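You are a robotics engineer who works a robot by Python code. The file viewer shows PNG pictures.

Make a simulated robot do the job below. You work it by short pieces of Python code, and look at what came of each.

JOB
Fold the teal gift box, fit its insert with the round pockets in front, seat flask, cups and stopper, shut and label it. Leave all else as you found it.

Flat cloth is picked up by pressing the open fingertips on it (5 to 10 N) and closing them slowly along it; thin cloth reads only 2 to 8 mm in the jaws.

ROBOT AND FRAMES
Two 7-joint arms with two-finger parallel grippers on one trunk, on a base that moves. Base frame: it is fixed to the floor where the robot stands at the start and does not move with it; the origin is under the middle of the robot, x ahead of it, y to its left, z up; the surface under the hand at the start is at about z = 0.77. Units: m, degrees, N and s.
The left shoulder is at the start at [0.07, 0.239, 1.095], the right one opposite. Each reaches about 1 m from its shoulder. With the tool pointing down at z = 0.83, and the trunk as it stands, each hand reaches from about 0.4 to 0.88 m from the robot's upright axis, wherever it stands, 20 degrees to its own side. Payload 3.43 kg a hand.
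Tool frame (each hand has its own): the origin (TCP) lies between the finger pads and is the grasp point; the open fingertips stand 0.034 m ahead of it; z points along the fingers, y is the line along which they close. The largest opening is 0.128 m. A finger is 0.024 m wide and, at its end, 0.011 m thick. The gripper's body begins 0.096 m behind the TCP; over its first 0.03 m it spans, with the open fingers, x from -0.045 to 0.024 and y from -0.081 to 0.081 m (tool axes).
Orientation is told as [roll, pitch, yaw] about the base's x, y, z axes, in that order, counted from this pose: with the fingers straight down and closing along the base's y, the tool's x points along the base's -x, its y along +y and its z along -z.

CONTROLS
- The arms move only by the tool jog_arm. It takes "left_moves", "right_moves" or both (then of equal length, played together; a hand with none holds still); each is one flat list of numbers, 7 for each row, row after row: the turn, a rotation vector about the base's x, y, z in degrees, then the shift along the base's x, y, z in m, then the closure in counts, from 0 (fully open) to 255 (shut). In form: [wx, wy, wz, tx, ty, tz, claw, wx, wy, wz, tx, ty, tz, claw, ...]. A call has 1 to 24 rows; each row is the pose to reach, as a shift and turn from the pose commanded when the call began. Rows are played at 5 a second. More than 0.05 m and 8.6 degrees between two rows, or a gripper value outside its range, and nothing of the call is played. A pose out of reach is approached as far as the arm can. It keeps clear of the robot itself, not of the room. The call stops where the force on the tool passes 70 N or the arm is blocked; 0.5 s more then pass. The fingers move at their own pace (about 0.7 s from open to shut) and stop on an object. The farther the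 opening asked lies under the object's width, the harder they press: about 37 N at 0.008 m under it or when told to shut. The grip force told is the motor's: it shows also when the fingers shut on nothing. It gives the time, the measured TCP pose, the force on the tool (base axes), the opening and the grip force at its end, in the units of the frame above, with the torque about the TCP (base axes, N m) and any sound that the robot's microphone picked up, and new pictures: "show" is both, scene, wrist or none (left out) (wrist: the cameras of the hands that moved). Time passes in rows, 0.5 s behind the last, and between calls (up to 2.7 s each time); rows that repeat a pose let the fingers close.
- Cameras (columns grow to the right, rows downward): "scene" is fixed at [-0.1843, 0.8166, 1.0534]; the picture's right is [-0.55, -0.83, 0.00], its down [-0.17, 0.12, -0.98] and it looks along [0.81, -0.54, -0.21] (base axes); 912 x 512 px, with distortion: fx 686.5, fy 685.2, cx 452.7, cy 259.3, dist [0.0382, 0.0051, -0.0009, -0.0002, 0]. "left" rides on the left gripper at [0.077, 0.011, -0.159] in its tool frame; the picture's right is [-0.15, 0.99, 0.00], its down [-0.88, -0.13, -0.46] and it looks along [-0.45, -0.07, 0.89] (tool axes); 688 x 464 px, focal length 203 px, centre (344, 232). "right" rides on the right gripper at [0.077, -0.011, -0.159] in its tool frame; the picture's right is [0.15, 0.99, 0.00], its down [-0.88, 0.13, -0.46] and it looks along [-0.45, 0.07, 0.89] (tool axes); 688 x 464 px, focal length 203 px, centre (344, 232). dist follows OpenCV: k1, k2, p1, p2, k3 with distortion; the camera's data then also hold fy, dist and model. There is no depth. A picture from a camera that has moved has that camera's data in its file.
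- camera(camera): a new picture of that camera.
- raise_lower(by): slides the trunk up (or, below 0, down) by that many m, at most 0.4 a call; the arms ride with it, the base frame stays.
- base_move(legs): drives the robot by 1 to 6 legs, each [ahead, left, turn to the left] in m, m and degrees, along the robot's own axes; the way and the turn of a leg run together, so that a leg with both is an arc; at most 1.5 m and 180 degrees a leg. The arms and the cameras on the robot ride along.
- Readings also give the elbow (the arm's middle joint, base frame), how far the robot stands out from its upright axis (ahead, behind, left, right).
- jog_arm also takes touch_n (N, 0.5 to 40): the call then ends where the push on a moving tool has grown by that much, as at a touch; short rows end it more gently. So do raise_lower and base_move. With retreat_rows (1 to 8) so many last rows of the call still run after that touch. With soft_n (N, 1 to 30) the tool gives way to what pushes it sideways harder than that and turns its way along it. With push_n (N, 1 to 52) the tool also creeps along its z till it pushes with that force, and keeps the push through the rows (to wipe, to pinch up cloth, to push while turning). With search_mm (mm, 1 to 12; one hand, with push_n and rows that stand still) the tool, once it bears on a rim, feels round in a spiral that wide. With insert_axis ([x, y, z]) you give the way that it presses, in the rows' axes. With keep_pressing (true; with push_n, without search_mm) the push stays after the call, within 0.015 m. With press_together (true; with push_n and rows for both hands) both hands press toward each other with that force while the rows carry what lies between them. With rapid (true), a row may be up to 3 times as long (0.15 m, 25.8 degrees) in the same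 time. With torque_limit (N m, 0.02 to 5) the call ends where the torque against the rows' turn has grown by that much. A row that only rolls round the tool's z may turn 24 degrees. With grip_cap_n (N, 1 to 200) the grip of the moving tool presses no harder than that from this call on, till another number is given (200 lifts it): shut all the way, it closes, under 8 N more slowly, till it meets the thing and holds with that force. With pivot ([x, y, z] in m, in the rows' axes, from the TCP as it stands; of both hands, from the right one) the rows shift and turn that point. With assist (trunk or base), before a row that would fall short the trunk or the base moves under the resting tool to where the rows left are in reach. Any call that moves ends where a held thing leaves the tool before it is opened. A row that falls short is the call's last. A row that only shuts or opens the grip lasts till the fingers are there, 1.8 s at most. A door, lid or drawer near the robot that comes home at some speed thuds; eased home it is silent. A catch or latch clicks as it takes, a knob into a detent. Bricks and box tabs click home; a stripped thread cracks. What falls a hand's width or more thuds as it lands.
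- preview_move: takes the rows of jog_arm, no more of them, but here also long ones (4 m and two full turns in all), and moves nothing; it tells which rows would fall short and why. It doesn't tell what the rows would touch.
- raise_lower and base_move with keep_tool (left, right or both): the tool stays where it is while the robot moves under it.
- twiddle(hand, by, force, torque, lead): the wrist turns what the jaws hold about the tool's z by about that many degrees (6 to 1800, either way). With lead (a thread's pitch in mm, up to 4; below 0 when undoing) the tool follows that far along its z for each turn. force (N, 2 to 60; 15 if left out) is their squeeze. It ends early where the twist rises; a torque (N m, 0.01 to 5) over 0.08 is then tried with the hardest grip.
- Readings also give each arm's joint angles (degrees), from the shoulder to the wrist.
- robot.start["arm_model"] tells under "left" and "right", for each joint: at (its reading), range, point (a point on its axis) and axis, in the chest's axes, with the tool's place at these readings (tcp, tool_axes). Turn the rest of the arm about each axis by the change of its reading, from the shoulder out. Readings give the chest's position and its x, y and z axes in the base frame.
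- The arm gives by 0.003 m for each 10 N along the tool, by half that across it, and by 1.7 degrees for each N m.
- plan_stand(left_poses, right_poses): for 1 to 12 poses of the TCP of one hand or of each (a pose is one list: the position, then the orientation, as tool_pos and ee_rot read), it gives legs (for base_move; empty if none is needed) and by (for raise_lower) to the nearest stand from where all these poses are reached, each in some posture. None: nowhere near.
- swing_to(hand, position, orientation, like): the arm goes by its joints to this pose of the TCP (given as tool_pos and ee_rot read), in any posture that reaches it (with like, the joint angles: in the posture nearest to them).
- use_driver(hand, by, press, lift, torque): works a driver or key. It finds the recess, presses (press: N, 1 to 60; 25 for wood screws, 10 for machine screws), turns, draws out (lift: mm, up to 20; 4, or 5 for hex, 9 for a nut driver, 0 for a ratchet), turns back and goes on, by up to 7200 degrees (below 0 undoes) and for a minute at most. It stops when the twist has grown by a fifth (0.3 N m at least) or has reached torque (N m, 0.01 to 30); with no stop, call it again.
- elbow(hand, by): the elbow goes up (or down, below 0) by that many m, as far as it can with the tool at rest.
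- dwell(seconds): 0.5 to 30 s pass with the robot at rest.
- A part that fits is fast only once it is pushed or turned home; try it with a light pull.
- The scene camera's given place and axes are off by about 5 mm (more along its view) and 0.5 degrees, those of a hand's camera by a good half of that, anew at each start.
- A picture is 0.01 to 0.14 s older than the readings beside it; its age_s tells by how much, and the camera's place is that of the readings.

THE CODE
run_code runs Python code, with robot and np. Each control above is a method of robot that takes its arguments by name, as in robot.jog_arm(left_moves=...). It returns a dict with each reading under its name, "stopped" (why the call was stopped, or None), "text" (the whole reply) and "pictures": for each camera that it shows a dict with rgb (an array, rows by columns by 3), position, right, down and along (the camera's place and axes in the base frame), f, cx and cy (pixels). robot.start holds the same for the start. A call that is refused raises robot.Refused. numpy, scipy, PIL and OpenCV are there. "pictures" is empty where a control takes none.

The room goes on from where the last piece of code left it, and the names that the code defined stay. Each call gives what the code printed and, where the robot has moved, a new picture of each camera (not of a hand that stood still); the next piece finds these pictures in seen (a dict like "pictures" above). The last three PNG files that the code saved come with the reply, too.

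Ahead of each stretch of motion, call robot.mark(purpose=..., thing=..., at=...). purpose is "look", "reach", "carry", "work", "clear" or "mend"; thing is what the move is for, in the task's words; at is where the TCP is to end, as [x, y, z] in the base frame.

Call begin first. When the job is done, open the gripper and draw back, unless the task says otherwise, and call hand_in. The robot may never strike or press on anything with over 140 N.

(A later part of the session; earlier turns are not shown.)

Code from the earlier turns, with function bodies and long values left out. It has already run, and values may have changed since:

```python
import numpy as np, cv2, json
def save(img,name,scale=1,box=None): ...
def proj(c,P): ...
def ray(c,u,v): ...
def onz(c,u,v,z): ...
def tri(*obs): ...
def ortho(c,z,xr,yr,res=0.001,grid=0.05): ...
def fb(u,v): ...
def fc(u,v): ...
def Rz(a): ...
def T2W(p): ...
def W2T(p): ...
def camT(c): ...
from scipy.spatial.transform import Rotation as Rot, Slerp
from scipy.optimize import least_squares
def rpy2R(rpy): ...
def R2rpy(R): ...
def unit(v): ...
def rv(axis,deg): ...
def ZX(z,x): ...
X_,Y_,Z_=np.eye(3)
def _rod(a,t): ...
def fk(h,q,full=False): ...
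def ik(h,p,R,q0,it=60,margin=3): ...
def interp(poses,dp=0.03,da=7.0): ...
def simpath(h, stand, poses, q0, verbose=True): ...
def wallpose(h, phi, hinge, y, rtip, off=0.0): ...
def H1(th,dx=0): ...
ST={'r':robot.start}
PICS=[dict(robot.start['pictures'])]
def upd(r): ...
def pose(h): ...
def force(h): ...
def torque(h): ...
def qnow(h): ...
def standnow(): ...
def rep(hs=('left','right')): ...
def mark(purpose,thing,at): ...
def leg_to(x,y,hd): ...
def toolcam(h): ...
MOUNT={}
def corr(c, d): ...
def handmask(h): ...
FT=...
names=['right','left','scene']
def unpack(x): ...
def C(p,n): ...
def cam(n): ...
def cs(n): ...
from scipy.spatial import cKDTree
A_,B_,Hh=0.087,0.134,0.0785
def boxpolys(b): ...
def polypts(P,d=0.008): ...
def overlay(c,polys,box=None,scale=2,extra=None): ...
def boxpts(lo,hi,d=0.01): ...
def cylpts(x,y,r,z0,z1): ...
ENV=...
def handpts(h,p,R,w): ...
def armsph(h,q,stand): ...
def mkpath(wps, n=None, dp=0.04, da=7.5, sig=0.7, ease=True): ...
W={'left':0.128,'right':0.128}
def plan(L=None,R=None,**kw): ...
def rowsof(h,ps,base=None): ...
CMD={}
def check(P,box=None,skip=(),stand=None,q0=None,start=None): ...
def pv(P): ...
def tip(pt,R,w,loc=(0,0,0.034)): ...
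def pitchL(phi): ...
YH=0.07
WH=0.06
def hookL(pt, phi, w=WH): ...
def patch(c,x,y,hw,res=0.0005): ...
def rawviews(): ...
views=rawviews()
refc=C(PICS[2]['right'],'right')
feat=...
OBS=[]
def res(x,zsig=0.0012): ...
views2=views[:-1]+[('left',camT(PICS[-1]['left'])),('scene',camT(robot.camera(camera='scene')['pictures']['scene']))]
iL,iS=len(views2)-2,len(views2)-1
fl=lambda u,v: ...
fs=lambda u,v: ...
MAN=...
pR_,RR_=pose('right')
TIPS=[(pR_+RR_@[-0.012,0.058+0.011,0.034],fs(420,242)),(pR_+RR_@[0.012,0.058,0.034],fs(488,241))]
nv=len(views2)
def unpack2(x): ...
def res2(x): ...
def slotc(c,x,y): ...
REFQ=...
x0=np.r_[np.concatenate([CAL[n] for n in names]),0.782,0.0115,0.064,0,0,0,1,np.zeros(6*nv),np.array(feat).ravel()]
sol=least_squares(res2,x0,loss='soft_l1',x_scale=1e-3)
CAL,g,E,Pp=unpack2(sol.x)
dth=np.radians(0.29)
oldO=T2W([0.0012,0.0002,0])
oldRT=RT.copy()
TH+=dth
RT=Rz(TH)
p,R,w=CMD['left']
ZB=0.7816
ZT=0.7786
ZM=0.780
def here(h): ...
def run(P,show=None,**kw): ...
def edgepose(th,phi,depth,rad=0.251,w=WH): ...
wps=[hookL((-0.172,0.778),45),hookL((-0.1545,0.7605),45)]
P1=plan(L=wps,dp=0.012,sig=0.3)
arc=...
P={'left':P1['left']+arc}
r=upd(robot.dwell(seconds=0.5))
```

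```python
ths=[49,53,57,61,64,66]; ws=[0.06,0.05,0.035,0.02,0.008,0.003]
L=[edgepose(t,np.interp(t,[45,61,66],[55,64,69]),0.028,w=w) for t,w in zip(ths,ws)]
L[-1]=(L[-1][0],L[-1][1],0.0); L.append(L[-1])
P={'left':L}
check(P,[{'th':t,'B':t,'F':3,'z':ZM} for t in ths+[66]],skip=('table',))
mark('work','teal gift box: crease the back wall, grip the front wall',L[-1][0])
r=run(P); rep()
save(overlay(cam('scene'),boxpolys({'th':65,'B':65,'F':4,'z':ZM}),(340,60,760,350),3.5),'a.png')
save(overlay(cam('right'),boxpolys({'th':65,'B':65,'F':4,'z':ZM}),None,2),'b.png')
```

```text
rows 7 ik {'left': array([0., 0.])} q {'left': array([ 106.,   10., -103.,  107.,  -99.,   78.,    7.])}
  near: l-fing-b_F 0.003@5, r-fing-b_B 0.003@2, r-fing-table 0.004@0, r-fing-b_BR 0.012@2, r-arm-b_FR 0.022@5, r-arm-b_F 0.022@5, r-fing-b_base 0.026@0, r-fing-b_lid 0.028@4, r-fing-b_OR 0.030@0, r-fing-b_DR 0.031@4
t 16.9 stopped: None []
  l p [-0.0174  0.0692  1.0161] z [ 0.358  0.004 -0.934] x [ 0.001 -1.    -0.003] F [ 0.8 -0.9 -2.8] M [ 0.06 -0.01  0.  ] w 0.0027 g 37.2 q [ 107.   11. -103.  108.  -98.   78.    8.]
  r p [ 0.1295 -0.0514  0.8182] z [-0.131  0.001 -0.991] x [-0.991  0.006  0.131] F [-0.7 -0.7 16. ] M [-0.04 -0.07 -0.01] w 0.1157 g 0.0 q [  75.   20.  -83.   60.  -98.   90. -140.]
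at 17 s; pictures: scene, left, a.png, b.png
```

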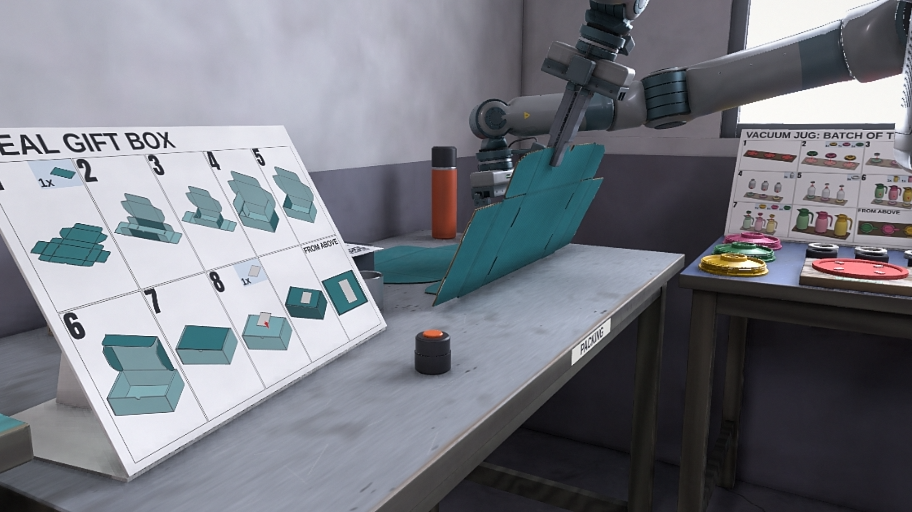

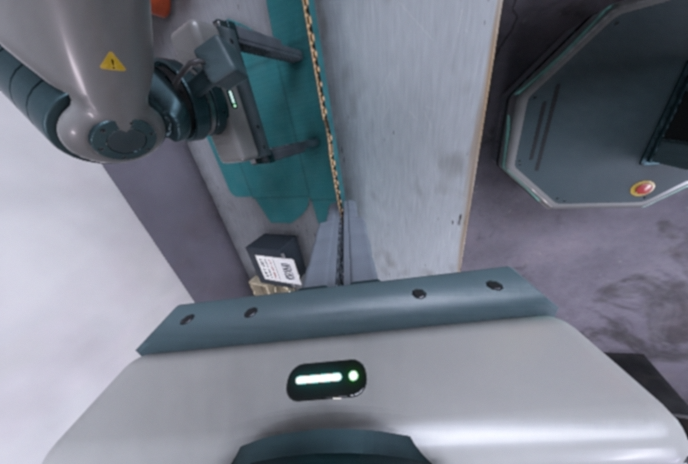

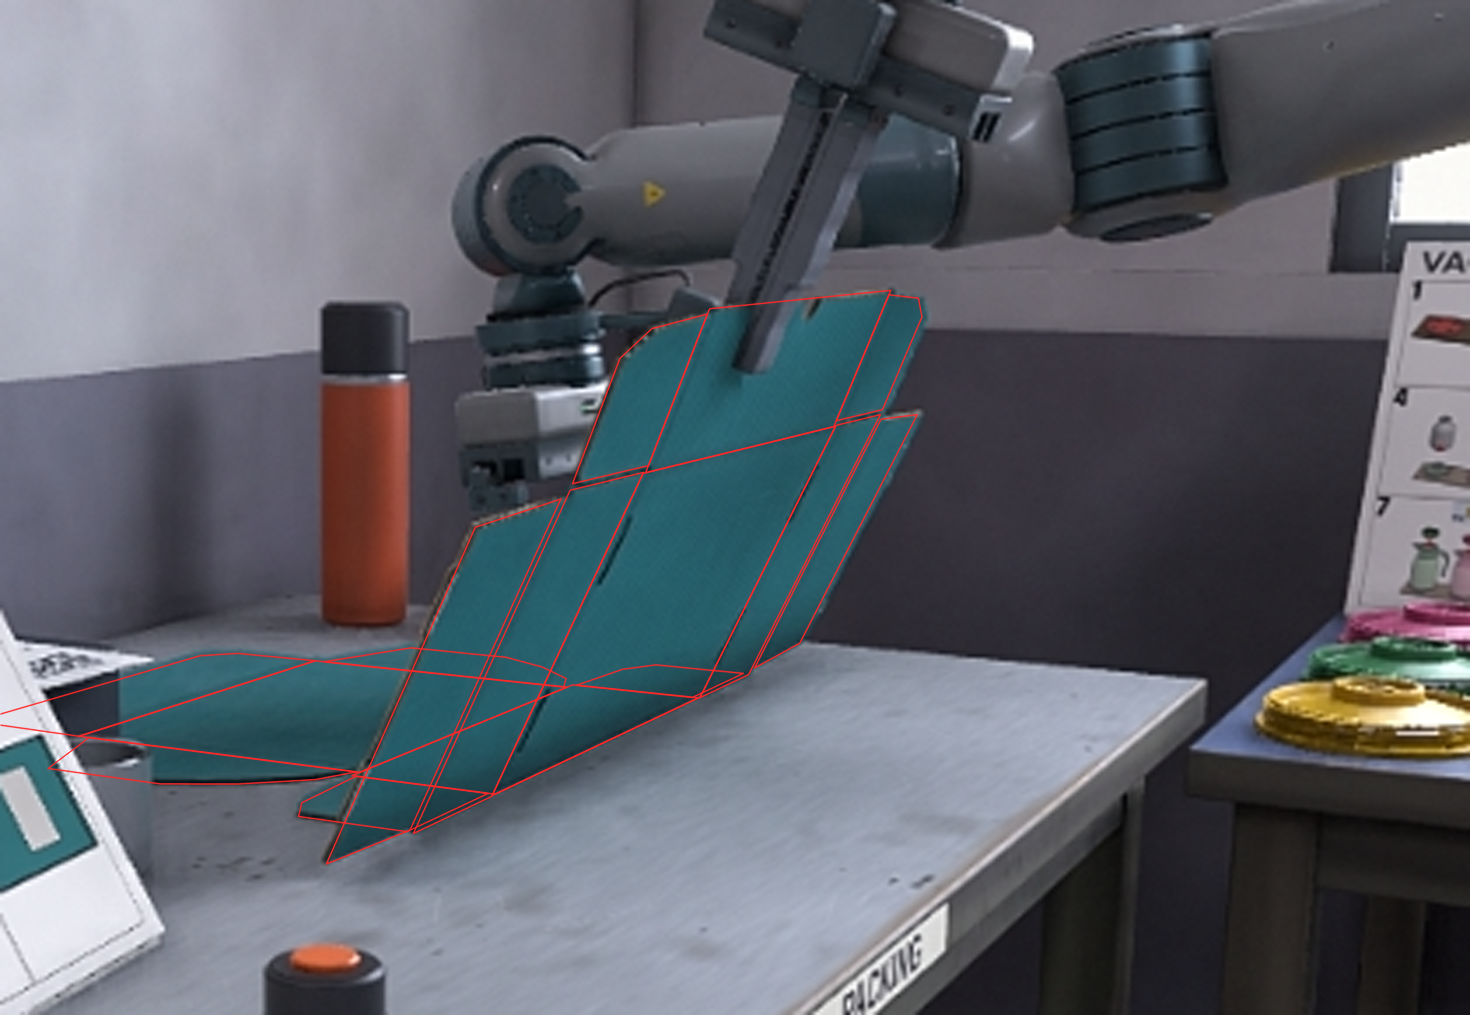

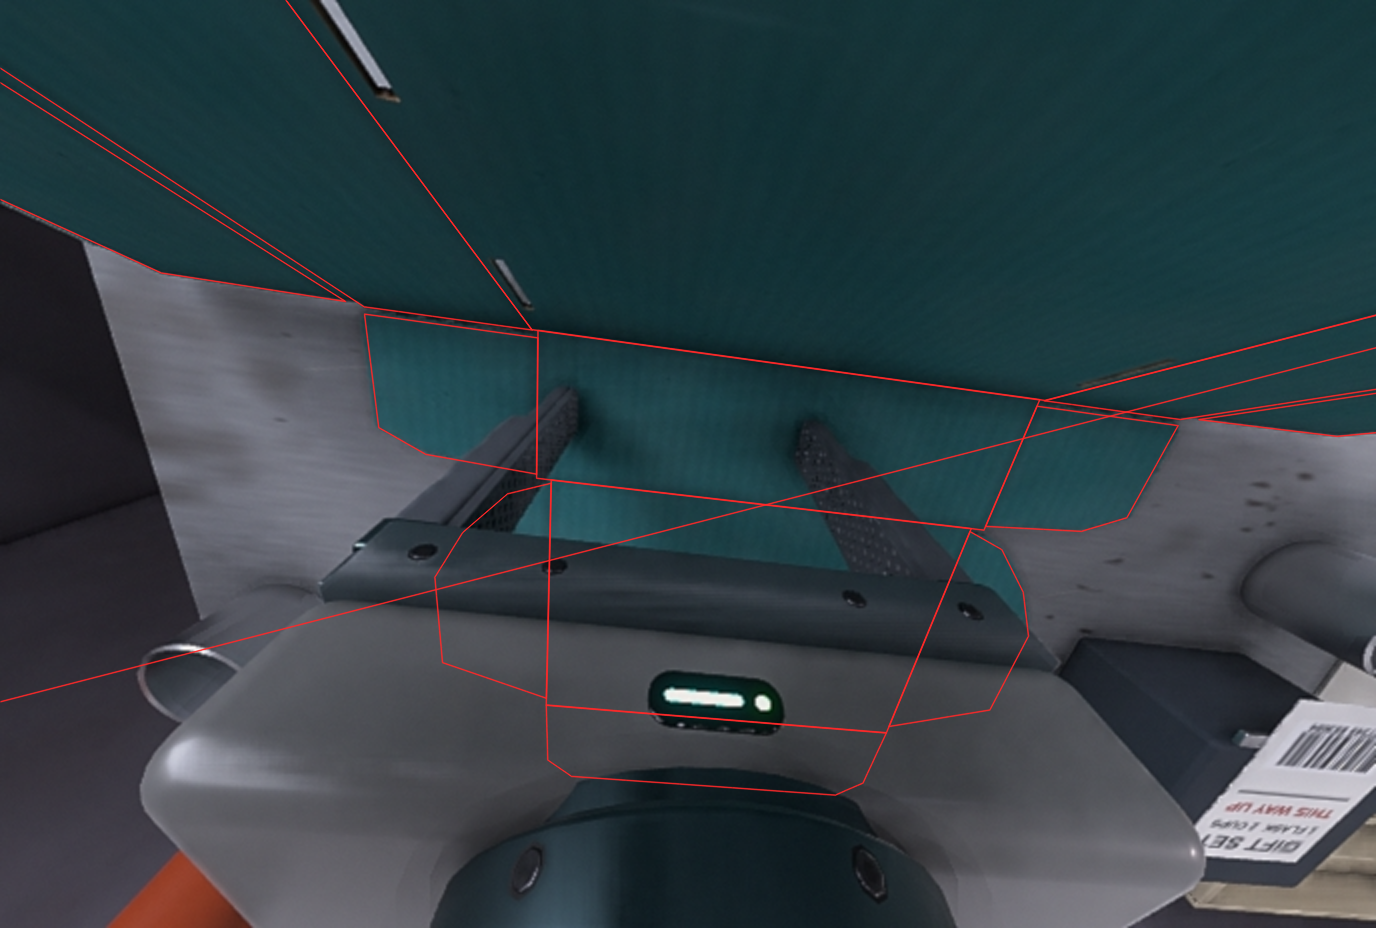

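```python
DH=0.0842
def frontgrip(b,phi,dz=0.0):
    th=np.radians(b.get('th',0)); h=np.array([b.get('x',0)+A_-0.174*np.cos(th),b.get('y',0)+YH,ZM+0.174*np.sin(th)+dz]); R=pitchL(phi)
    return (h-R[:,2]*DH,R,0.0)
print(frontgrip({'th':65},69)[0]-CMD['left'][0])
def Mbox(b): return Rz(np.radians(b.get('yaw',0))),np.array([b.get('x',0),b.get('y',0),ZM])
def eargrip(b,Bdeg,w,back=0.0,al=52,ty=0.186,tr=0.036):
    a=np.radians(Bdeg); er=np.array([np.cos(a),0,np.sin(a)]); eo=-Y_; al=np.radians(al)
    z=-(np.cos(al)*eo+np.sin(al)*er); R=ZX(z,-eo); t=np.array([A_,0,0])+er*tr+eo*ty-z*back
    Rb,tb=Mbox(b); return tip(Rb@t+tb,Rb@R,w)
BF={'x':-0.085,'y':0.08,'z':ZM}
p0,Ra,w0=here('right')
pre=eargrip(BF,54,0.05,back=0.10)
Rmid=Slerp([0,1],Rot.from_matrix([Ra,pre[1]]))([0.15,0.6]).as_matrix()
Rp=mkpath([here('right'),(p0+[0.005,-0.01,0.035],Ra,w0),(np.array([0.145,-0.20,0.90]),Rmid[0],0.08),(np.array([0.125,-0.275,0.935]),Rmid[1],0.05),(pre[0]+[0.01,-0.05,0.01],pre[1],0.05),pre],n=24)
n0=7; N=24
us=np.linspace(0,1,N-n0+1)[1:]; us=us*us*(3-2*us)*0.5+us*0.5
bs=[{'th':65,'B':65,'F':4,'z':ZM}]*n0; L=[here('left')]*n0
for u in us:
    b={'th':65*(1-u),'x':-0.085*u,'y':0.08*np.clip((u-0.35)/0.65,0,1),'z':ZM}; phi=69+26*min(1,u*1.3)
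    b['F']=phi-b['th']; b['B']=max(b['th'],54); bs.append(b); L.append(frontgrip(b,phi,0.001*u))
P={'left':L,'right':Rp}; print(len(L),len(Rp))
check(P,bs); pv(P)
for Bs in (35,54):
    print([round(min(cKDTree(ENV[k]).query(np.vstack([polypts(v) for v in boxpolys({**b,'B':max(b['th'],Bs)}).values()]))[0].min() for k in ('disp','cupL','card','cupR')),3) for b in bs[n0::2]])
```

```text
[-0.0009  0.      0.0023]
24 24
rows 24 ik {'left': array([0., 0.]), 'right': array([0.015, 7.932])} q {'left': array([  92.,   20., -108.,  120.,  -92.,   73.,    8.]), 'right': array([  84.,   28., -116.,   29.,  -28.,  104.,  -79.])}
  near: l-fing-b_F 0.000@0, r-fing-b_B 0.019@0, r-fing-b_BR 0.020@0, r-fing-table 0.021@0, r-fing-b_lid 0.032@0, r-arm-b_FR 0.032@0, r-fing-b_base 0.035@0, r-fing-b_DR 0.035@0
right hand would fall short: row 11, 12, 13, 14, 15, 16, 17, 18, 19, 20, 21, 22, 23, 24 (row 11: the arm is stretched; short by 0.009 m and 5.0 degrees; another posture of the arm reaches the last pose; with assist the robot looks for a place from which the rows are in reach)
[np.float64(0.034), np.float64(0.034), np.float64(0.034), np.float64(0.029), np.float64(0.011), np.float64(0.003), np.float64(0.001), np.float64(0.03), np.float64(0.052)]
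[np.float64(0.034), np.float64(0.034), np.float64(0.034), np.float64(0.029), np.float64(0.011), np.float64(0.03), np.float64(0.066), np.float64(0.088), np.float64(0.098)]
at 17 s; pictures: scene
```

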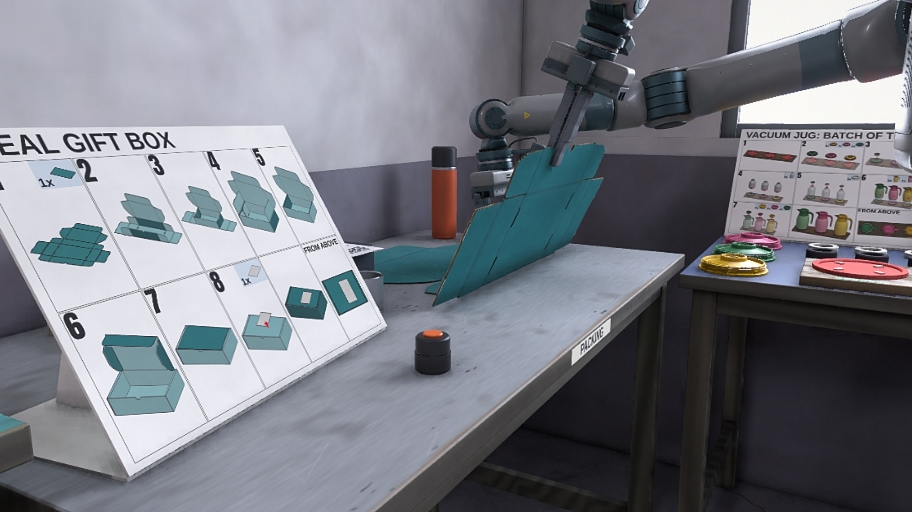

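```python
Rw=eargrip(BF,80,0.05)[1]
Rm=Slerp([0,1],Rot.from_matrix([Ra,Rw]))([0.1,0.4,0.85]).as_matrix()
Rp=mkpath([here('right'),(p0+[0.005,-0.01,0.035],Ra,w0),(np.array([0.14,-0.19,0.895]),Rm[0],0.09),(np.array([0.125,-0.275,0.915]),Rm[1],0.05),(np.array([0.06,-0.26,0.915]),Rm[2],0.05)],n=14)
n0=7; N=22; Rp+= [Rp[-1]]*(N-len(Rp))
us=np.linspace(0,1,N-n0+1)[1:]; us=us*us*(3-2*us)*0.5+us*0.5
bs=[{'th':65,'B':65,'F':4,'z':ZM}]*n0; L=[here('left')]*n0
d0=here('left')[0]-frontgrip({'th':65},69)[0]; DH=DH-0.002; d0=here('left')[0]-frontgrip({'th':65},69)[0]; print(d0)
for u in us:
    b={'th':65*(1-u),'x':-0.085*u,'z':ZM}; phi=69+21*min(1,u*1.3)
    b['F']=phi-b['th']; b['B']=max(b['th'],54); bs.append(b); L.append(frontgrip(b,phi,0.002*u))
P={'left':L,'right':Rp}
check(P,bs); pv(P)
```

```text
[ 0.0002  0.     -0.0004]
rows 22 ik {'left': array([0., 0.]), 'right': array([0.   , 0.001])} q {'left': array([  92.,    8., -108.,  117.,  -96.,   73.,   18.]), 'right': array([ 74.,  51., -75.,  64., -65.,  93., -87.])}
  near: l-fing-b_F 0.000@13, r-fing-b_B 0.023@0, r-fing-b_BR 0.023@0, r-fing-table 0.025@0, r-fing-b_lid 0.034@0
every row is in reach
at 17 s; pictures: scene
```

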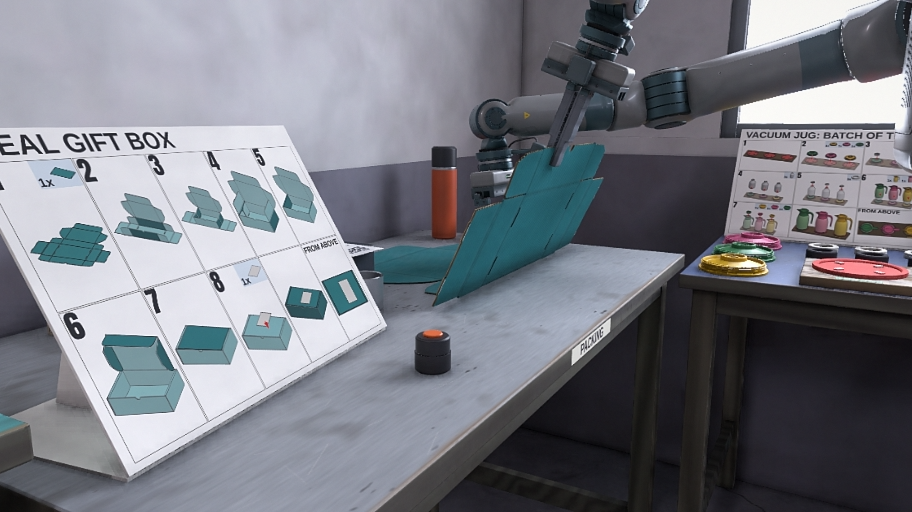

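```python
mark('work','teal gift box: lower the floor and stand the front wall up',P['left'][-1][0])
r=run(P); rep()
BOX={'x':-0.085,'y':0,'z':ZM,'F':90,'B':50}
save(overlay(cam('scene'),boxpolys(BOX),(340,60,760,380),3.5),'a.png')
save(overlay(cam('right'),boxpolys(BOX),None,2),'b.png')
```

```text
off right [-0.0016 -0.0008 -0.008 ]
t 21.8 stopped: None []
  l p [-0.1723  0.0693  0.8661] z [-0.     0.002 -1.   ] x [ 0.003 -1.    -0.002] F [ 0.9 -0.2  2.3] M [ 0.03 -0.33  0.03] w 0.0025 g 37.2 q [  92.    9. -107.  118.  -96.   74.   19.]
  r p [ 0.0584 -0.2608  0.907 ] z [-0.205  0.551 -0.809] x [-0.13   0.804  0.581] F [0.8 0.7 0.9] M [ 0.02 -0.01  0.  ] w 0.0501 g 0.1 q [ 70.  50. -68.  66. -68.  94. -86.]
at 22 s; pictures: scene, right, left, a.png, b.png
```

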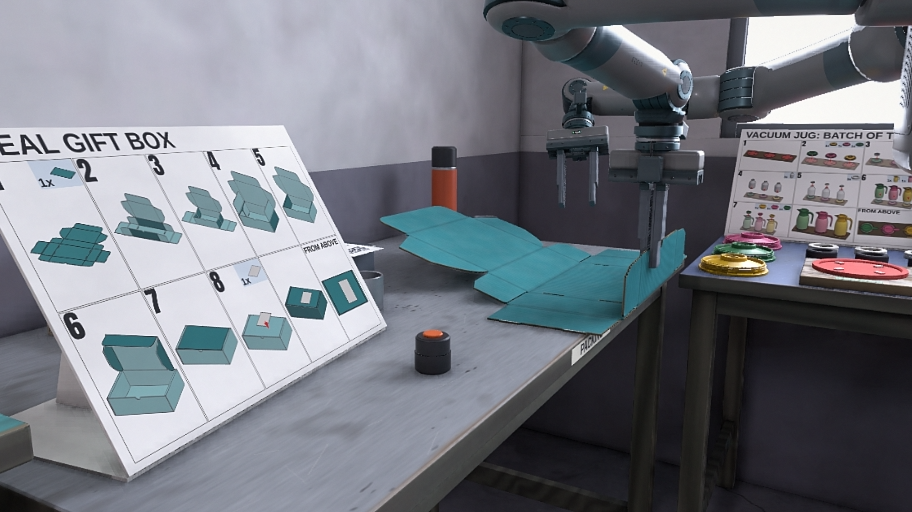

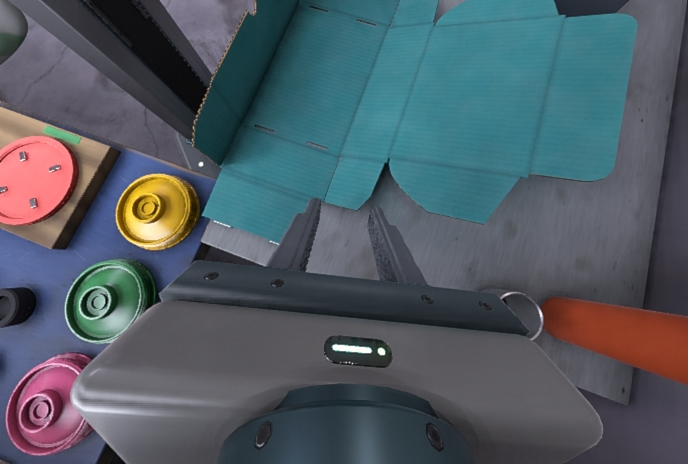

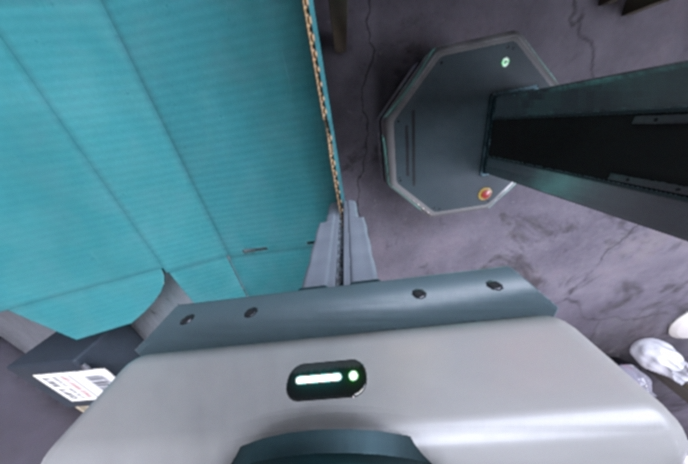

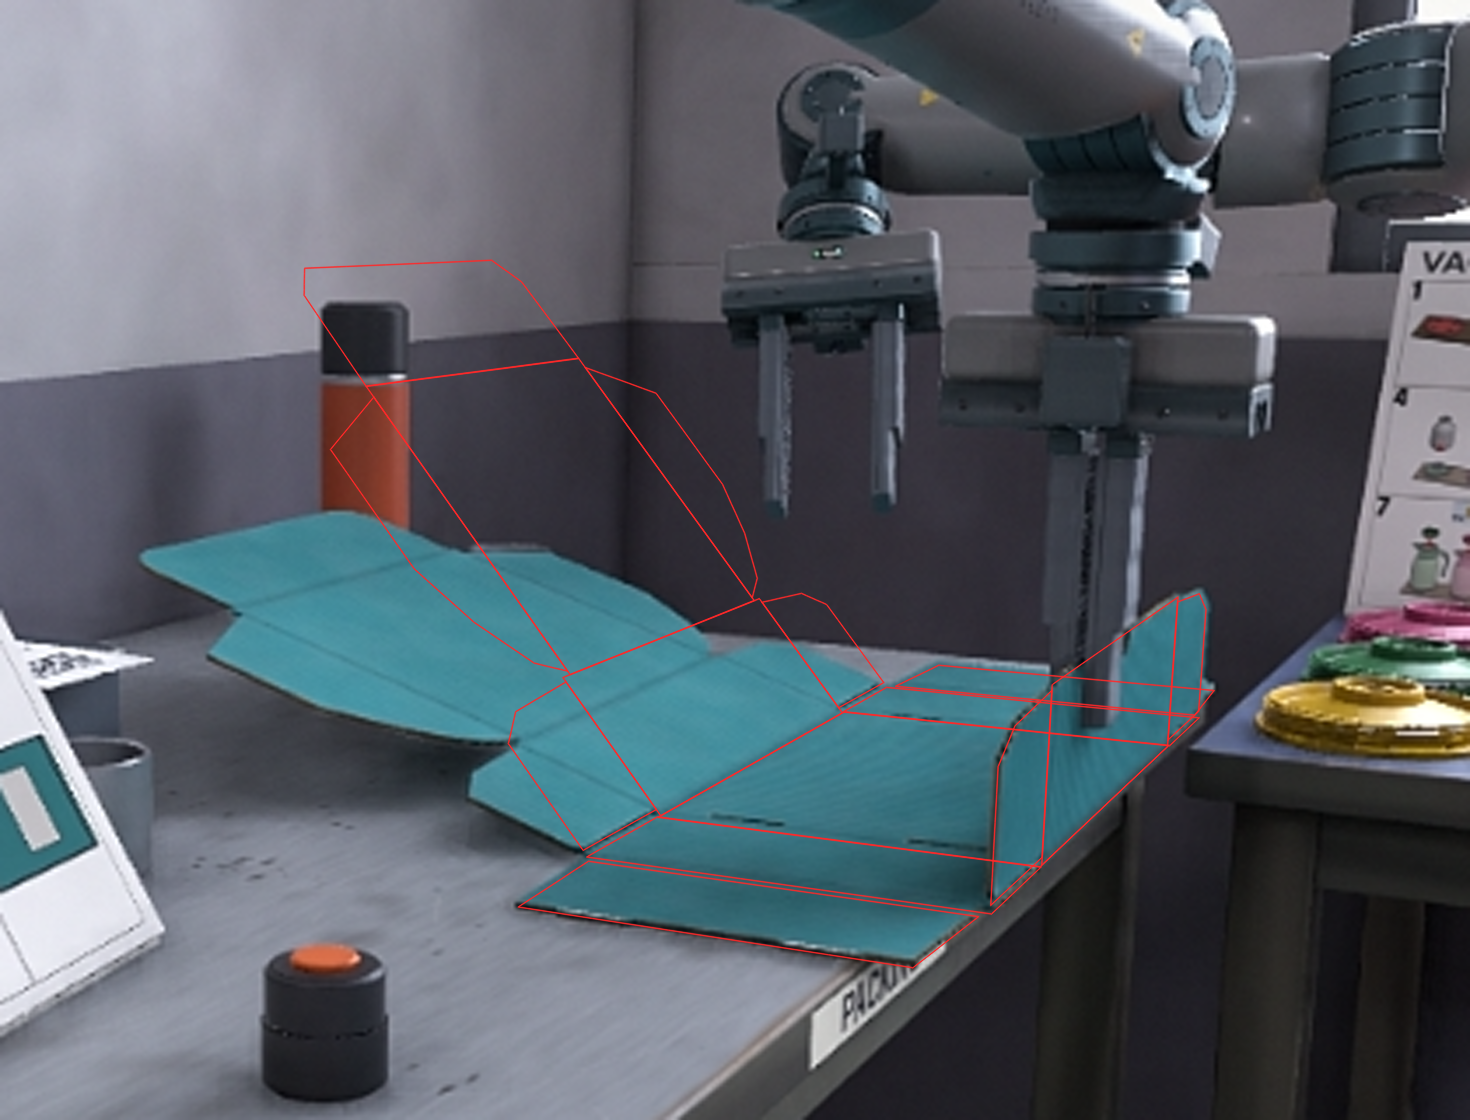

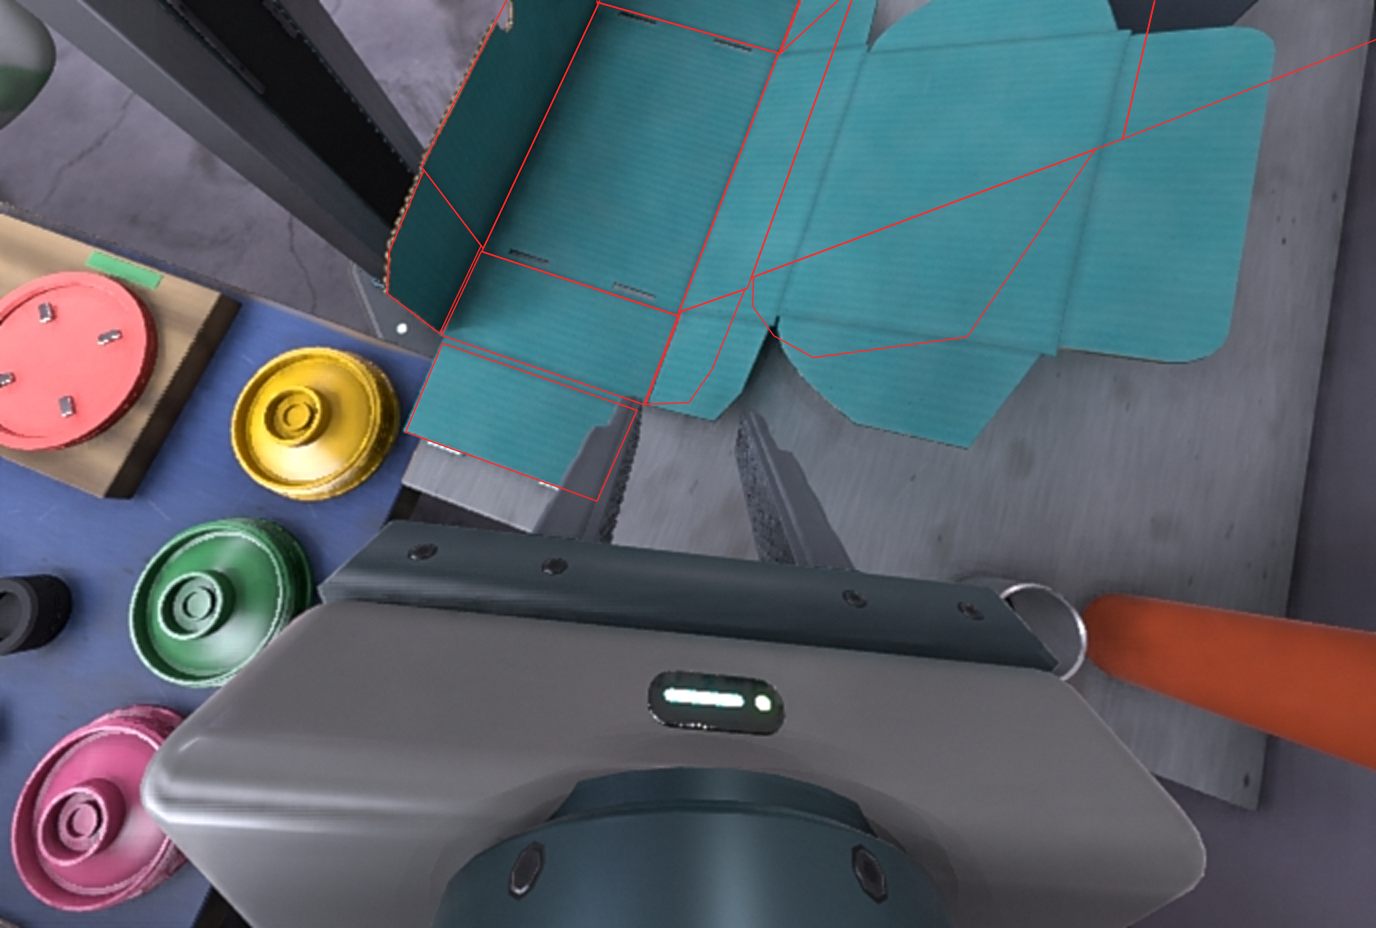

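```python
BOX={'x':-0.085,'y':0,'z':ZM,'F':90,'B':23}
def hingeM(h,hp,axis=Y_):
    p,R=pose(h); F=force(h); return (torque(h)+np.cross(p-hp,F))@axis
HP=np.array([-0.172,YH,ZM+0.002])
phis=np.linspace(90,142,8)[1:]
P={'left':[frontgrip(BOX,f,0.002) for f in phis]}
check(P,[{**BOX,'F':f} for f in phis]); pv(P)
print('M90',hingeM('left',HP))
mark('work','teal gift box: over-fold the front wall',P['left'][-1][0])
r=run(P); rep(['left']); print('M142',hingeM('left',HP))
save(overlay(cam('scene'),boxpolys({**BOX,'F':142}),(340,60,760,380),3.5),'a.png')
P={'left':[frontgrip(BOX,f,0.002) for f in np.linspace(142,105,6)[1:]]}
r=run(P); rep(['left']); print('M105',hingeM('left',HP))
```

```text
rows 7 ik {'left': array([0.   , 0.001])} q {'left': array([  76.,    0., -103.,   57.,  -52.,  102.,  -34.])}
  near: l-fing-b_F 0.001@0, l-fing-b_base 0.023@6, l-fing-table 0.024@6
every row is in reach
M90 -0.25612931210520534
t 23.8 stopped: None []
  l p [-0.1064  0.0706  0.8351] z [-0.788  0.    -0.616] x [ 0.001 -1.    -0.002] F [-1.8  0.5  6.9] M [ 0.03 -0.52  0.1 ] w 0.0024 g 37.7 q [  76.    2. -100.   60.  -54.  102.  -32.]
M142 -1.0621308508796155
t 26.1 stopped: None []
  l p [-0.1495  0.0694  0.8625] z [-0.262  0.001 -0.965] x [ 0.001 -1.    -0.002] F [-0.8  0.3  0.9] M [-0.29 -0.08  0.1 ] w 0.0023 g 37.5 q [  91.   10. -106.  104.  -78.   74.   -0.]
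M105 -0.17157124941787238
at 26 s; pictures: scene, left, a.png
```

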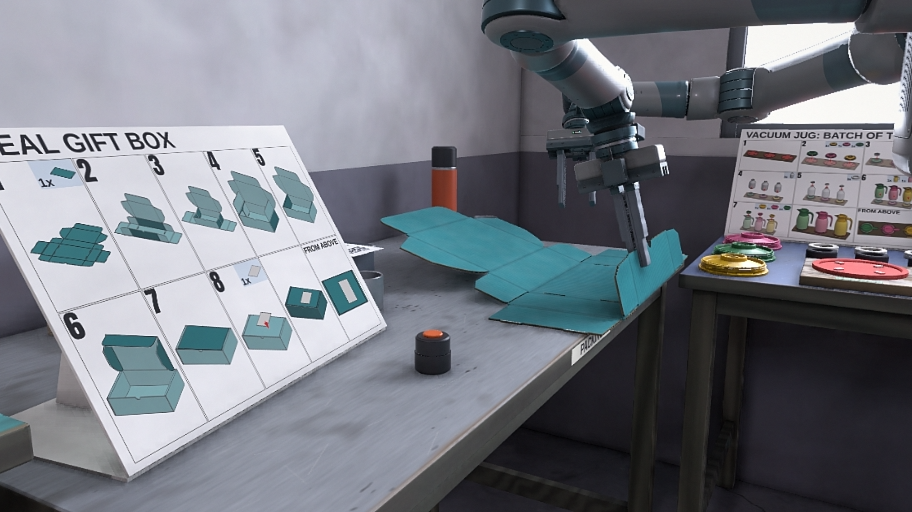

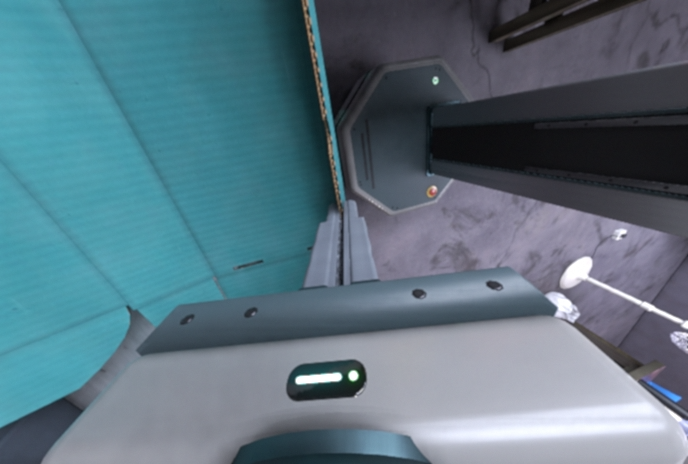

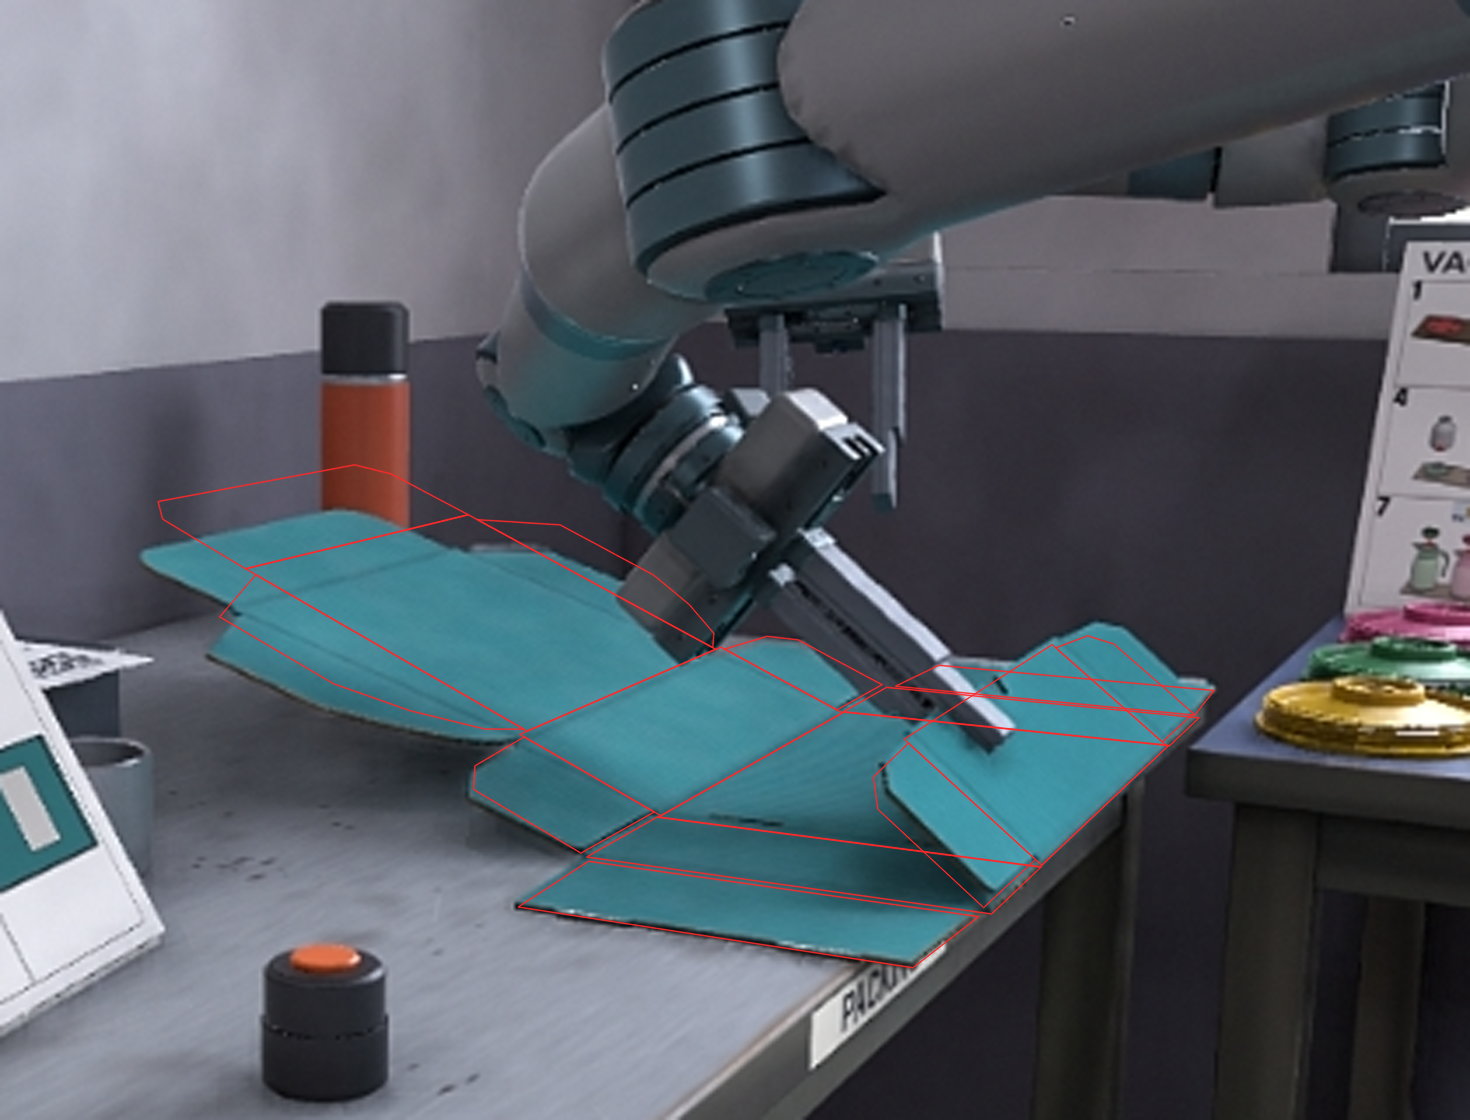

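```python
def meanF(h): return np.array(ST['r'][h+'_mean force'])@RT
P={'left':[frontgrip(BOX,f,0.002) for f in (98,92,90,90,90)]}
r=run(P); rep(['left']); print('M90',hingeM('left',HP),meanF('left'))
BOX['B']=20
save(overlay(cam('scene'),boxpolys(BOX),(340,160,760,380),3.5),'a.png')
save(overlay(cam('right'),boxpolys(BOX),(150,0,688,300),2.8),'b.png')
save(overlay(cam('left'),boxpolys(BOX),(0,0,450,400),2.8),'c.png')
```

```text
> left_mean force: [0.21, 0.22, 0.35]
  > right_mean force: [-0.36, 0.03, 0.17]
t 27.4 stopped: None []
  l p [-0.1729  0.0697  0.8652] z [ 0.  0. -1.] x [ 0.005 -1.     0.   ] F [-0.8  0.2  0.5] M [-0.   -0.07  0.01] w 0.0023 g 36.3 q [  95.    8. -110.  118.  -95.   71.   20.]
M90 -0.13327167004863583 [0.2883 0.097  0.35  ]
at 27 s; pictures: scene, left, a.png, b.png, c.png
```

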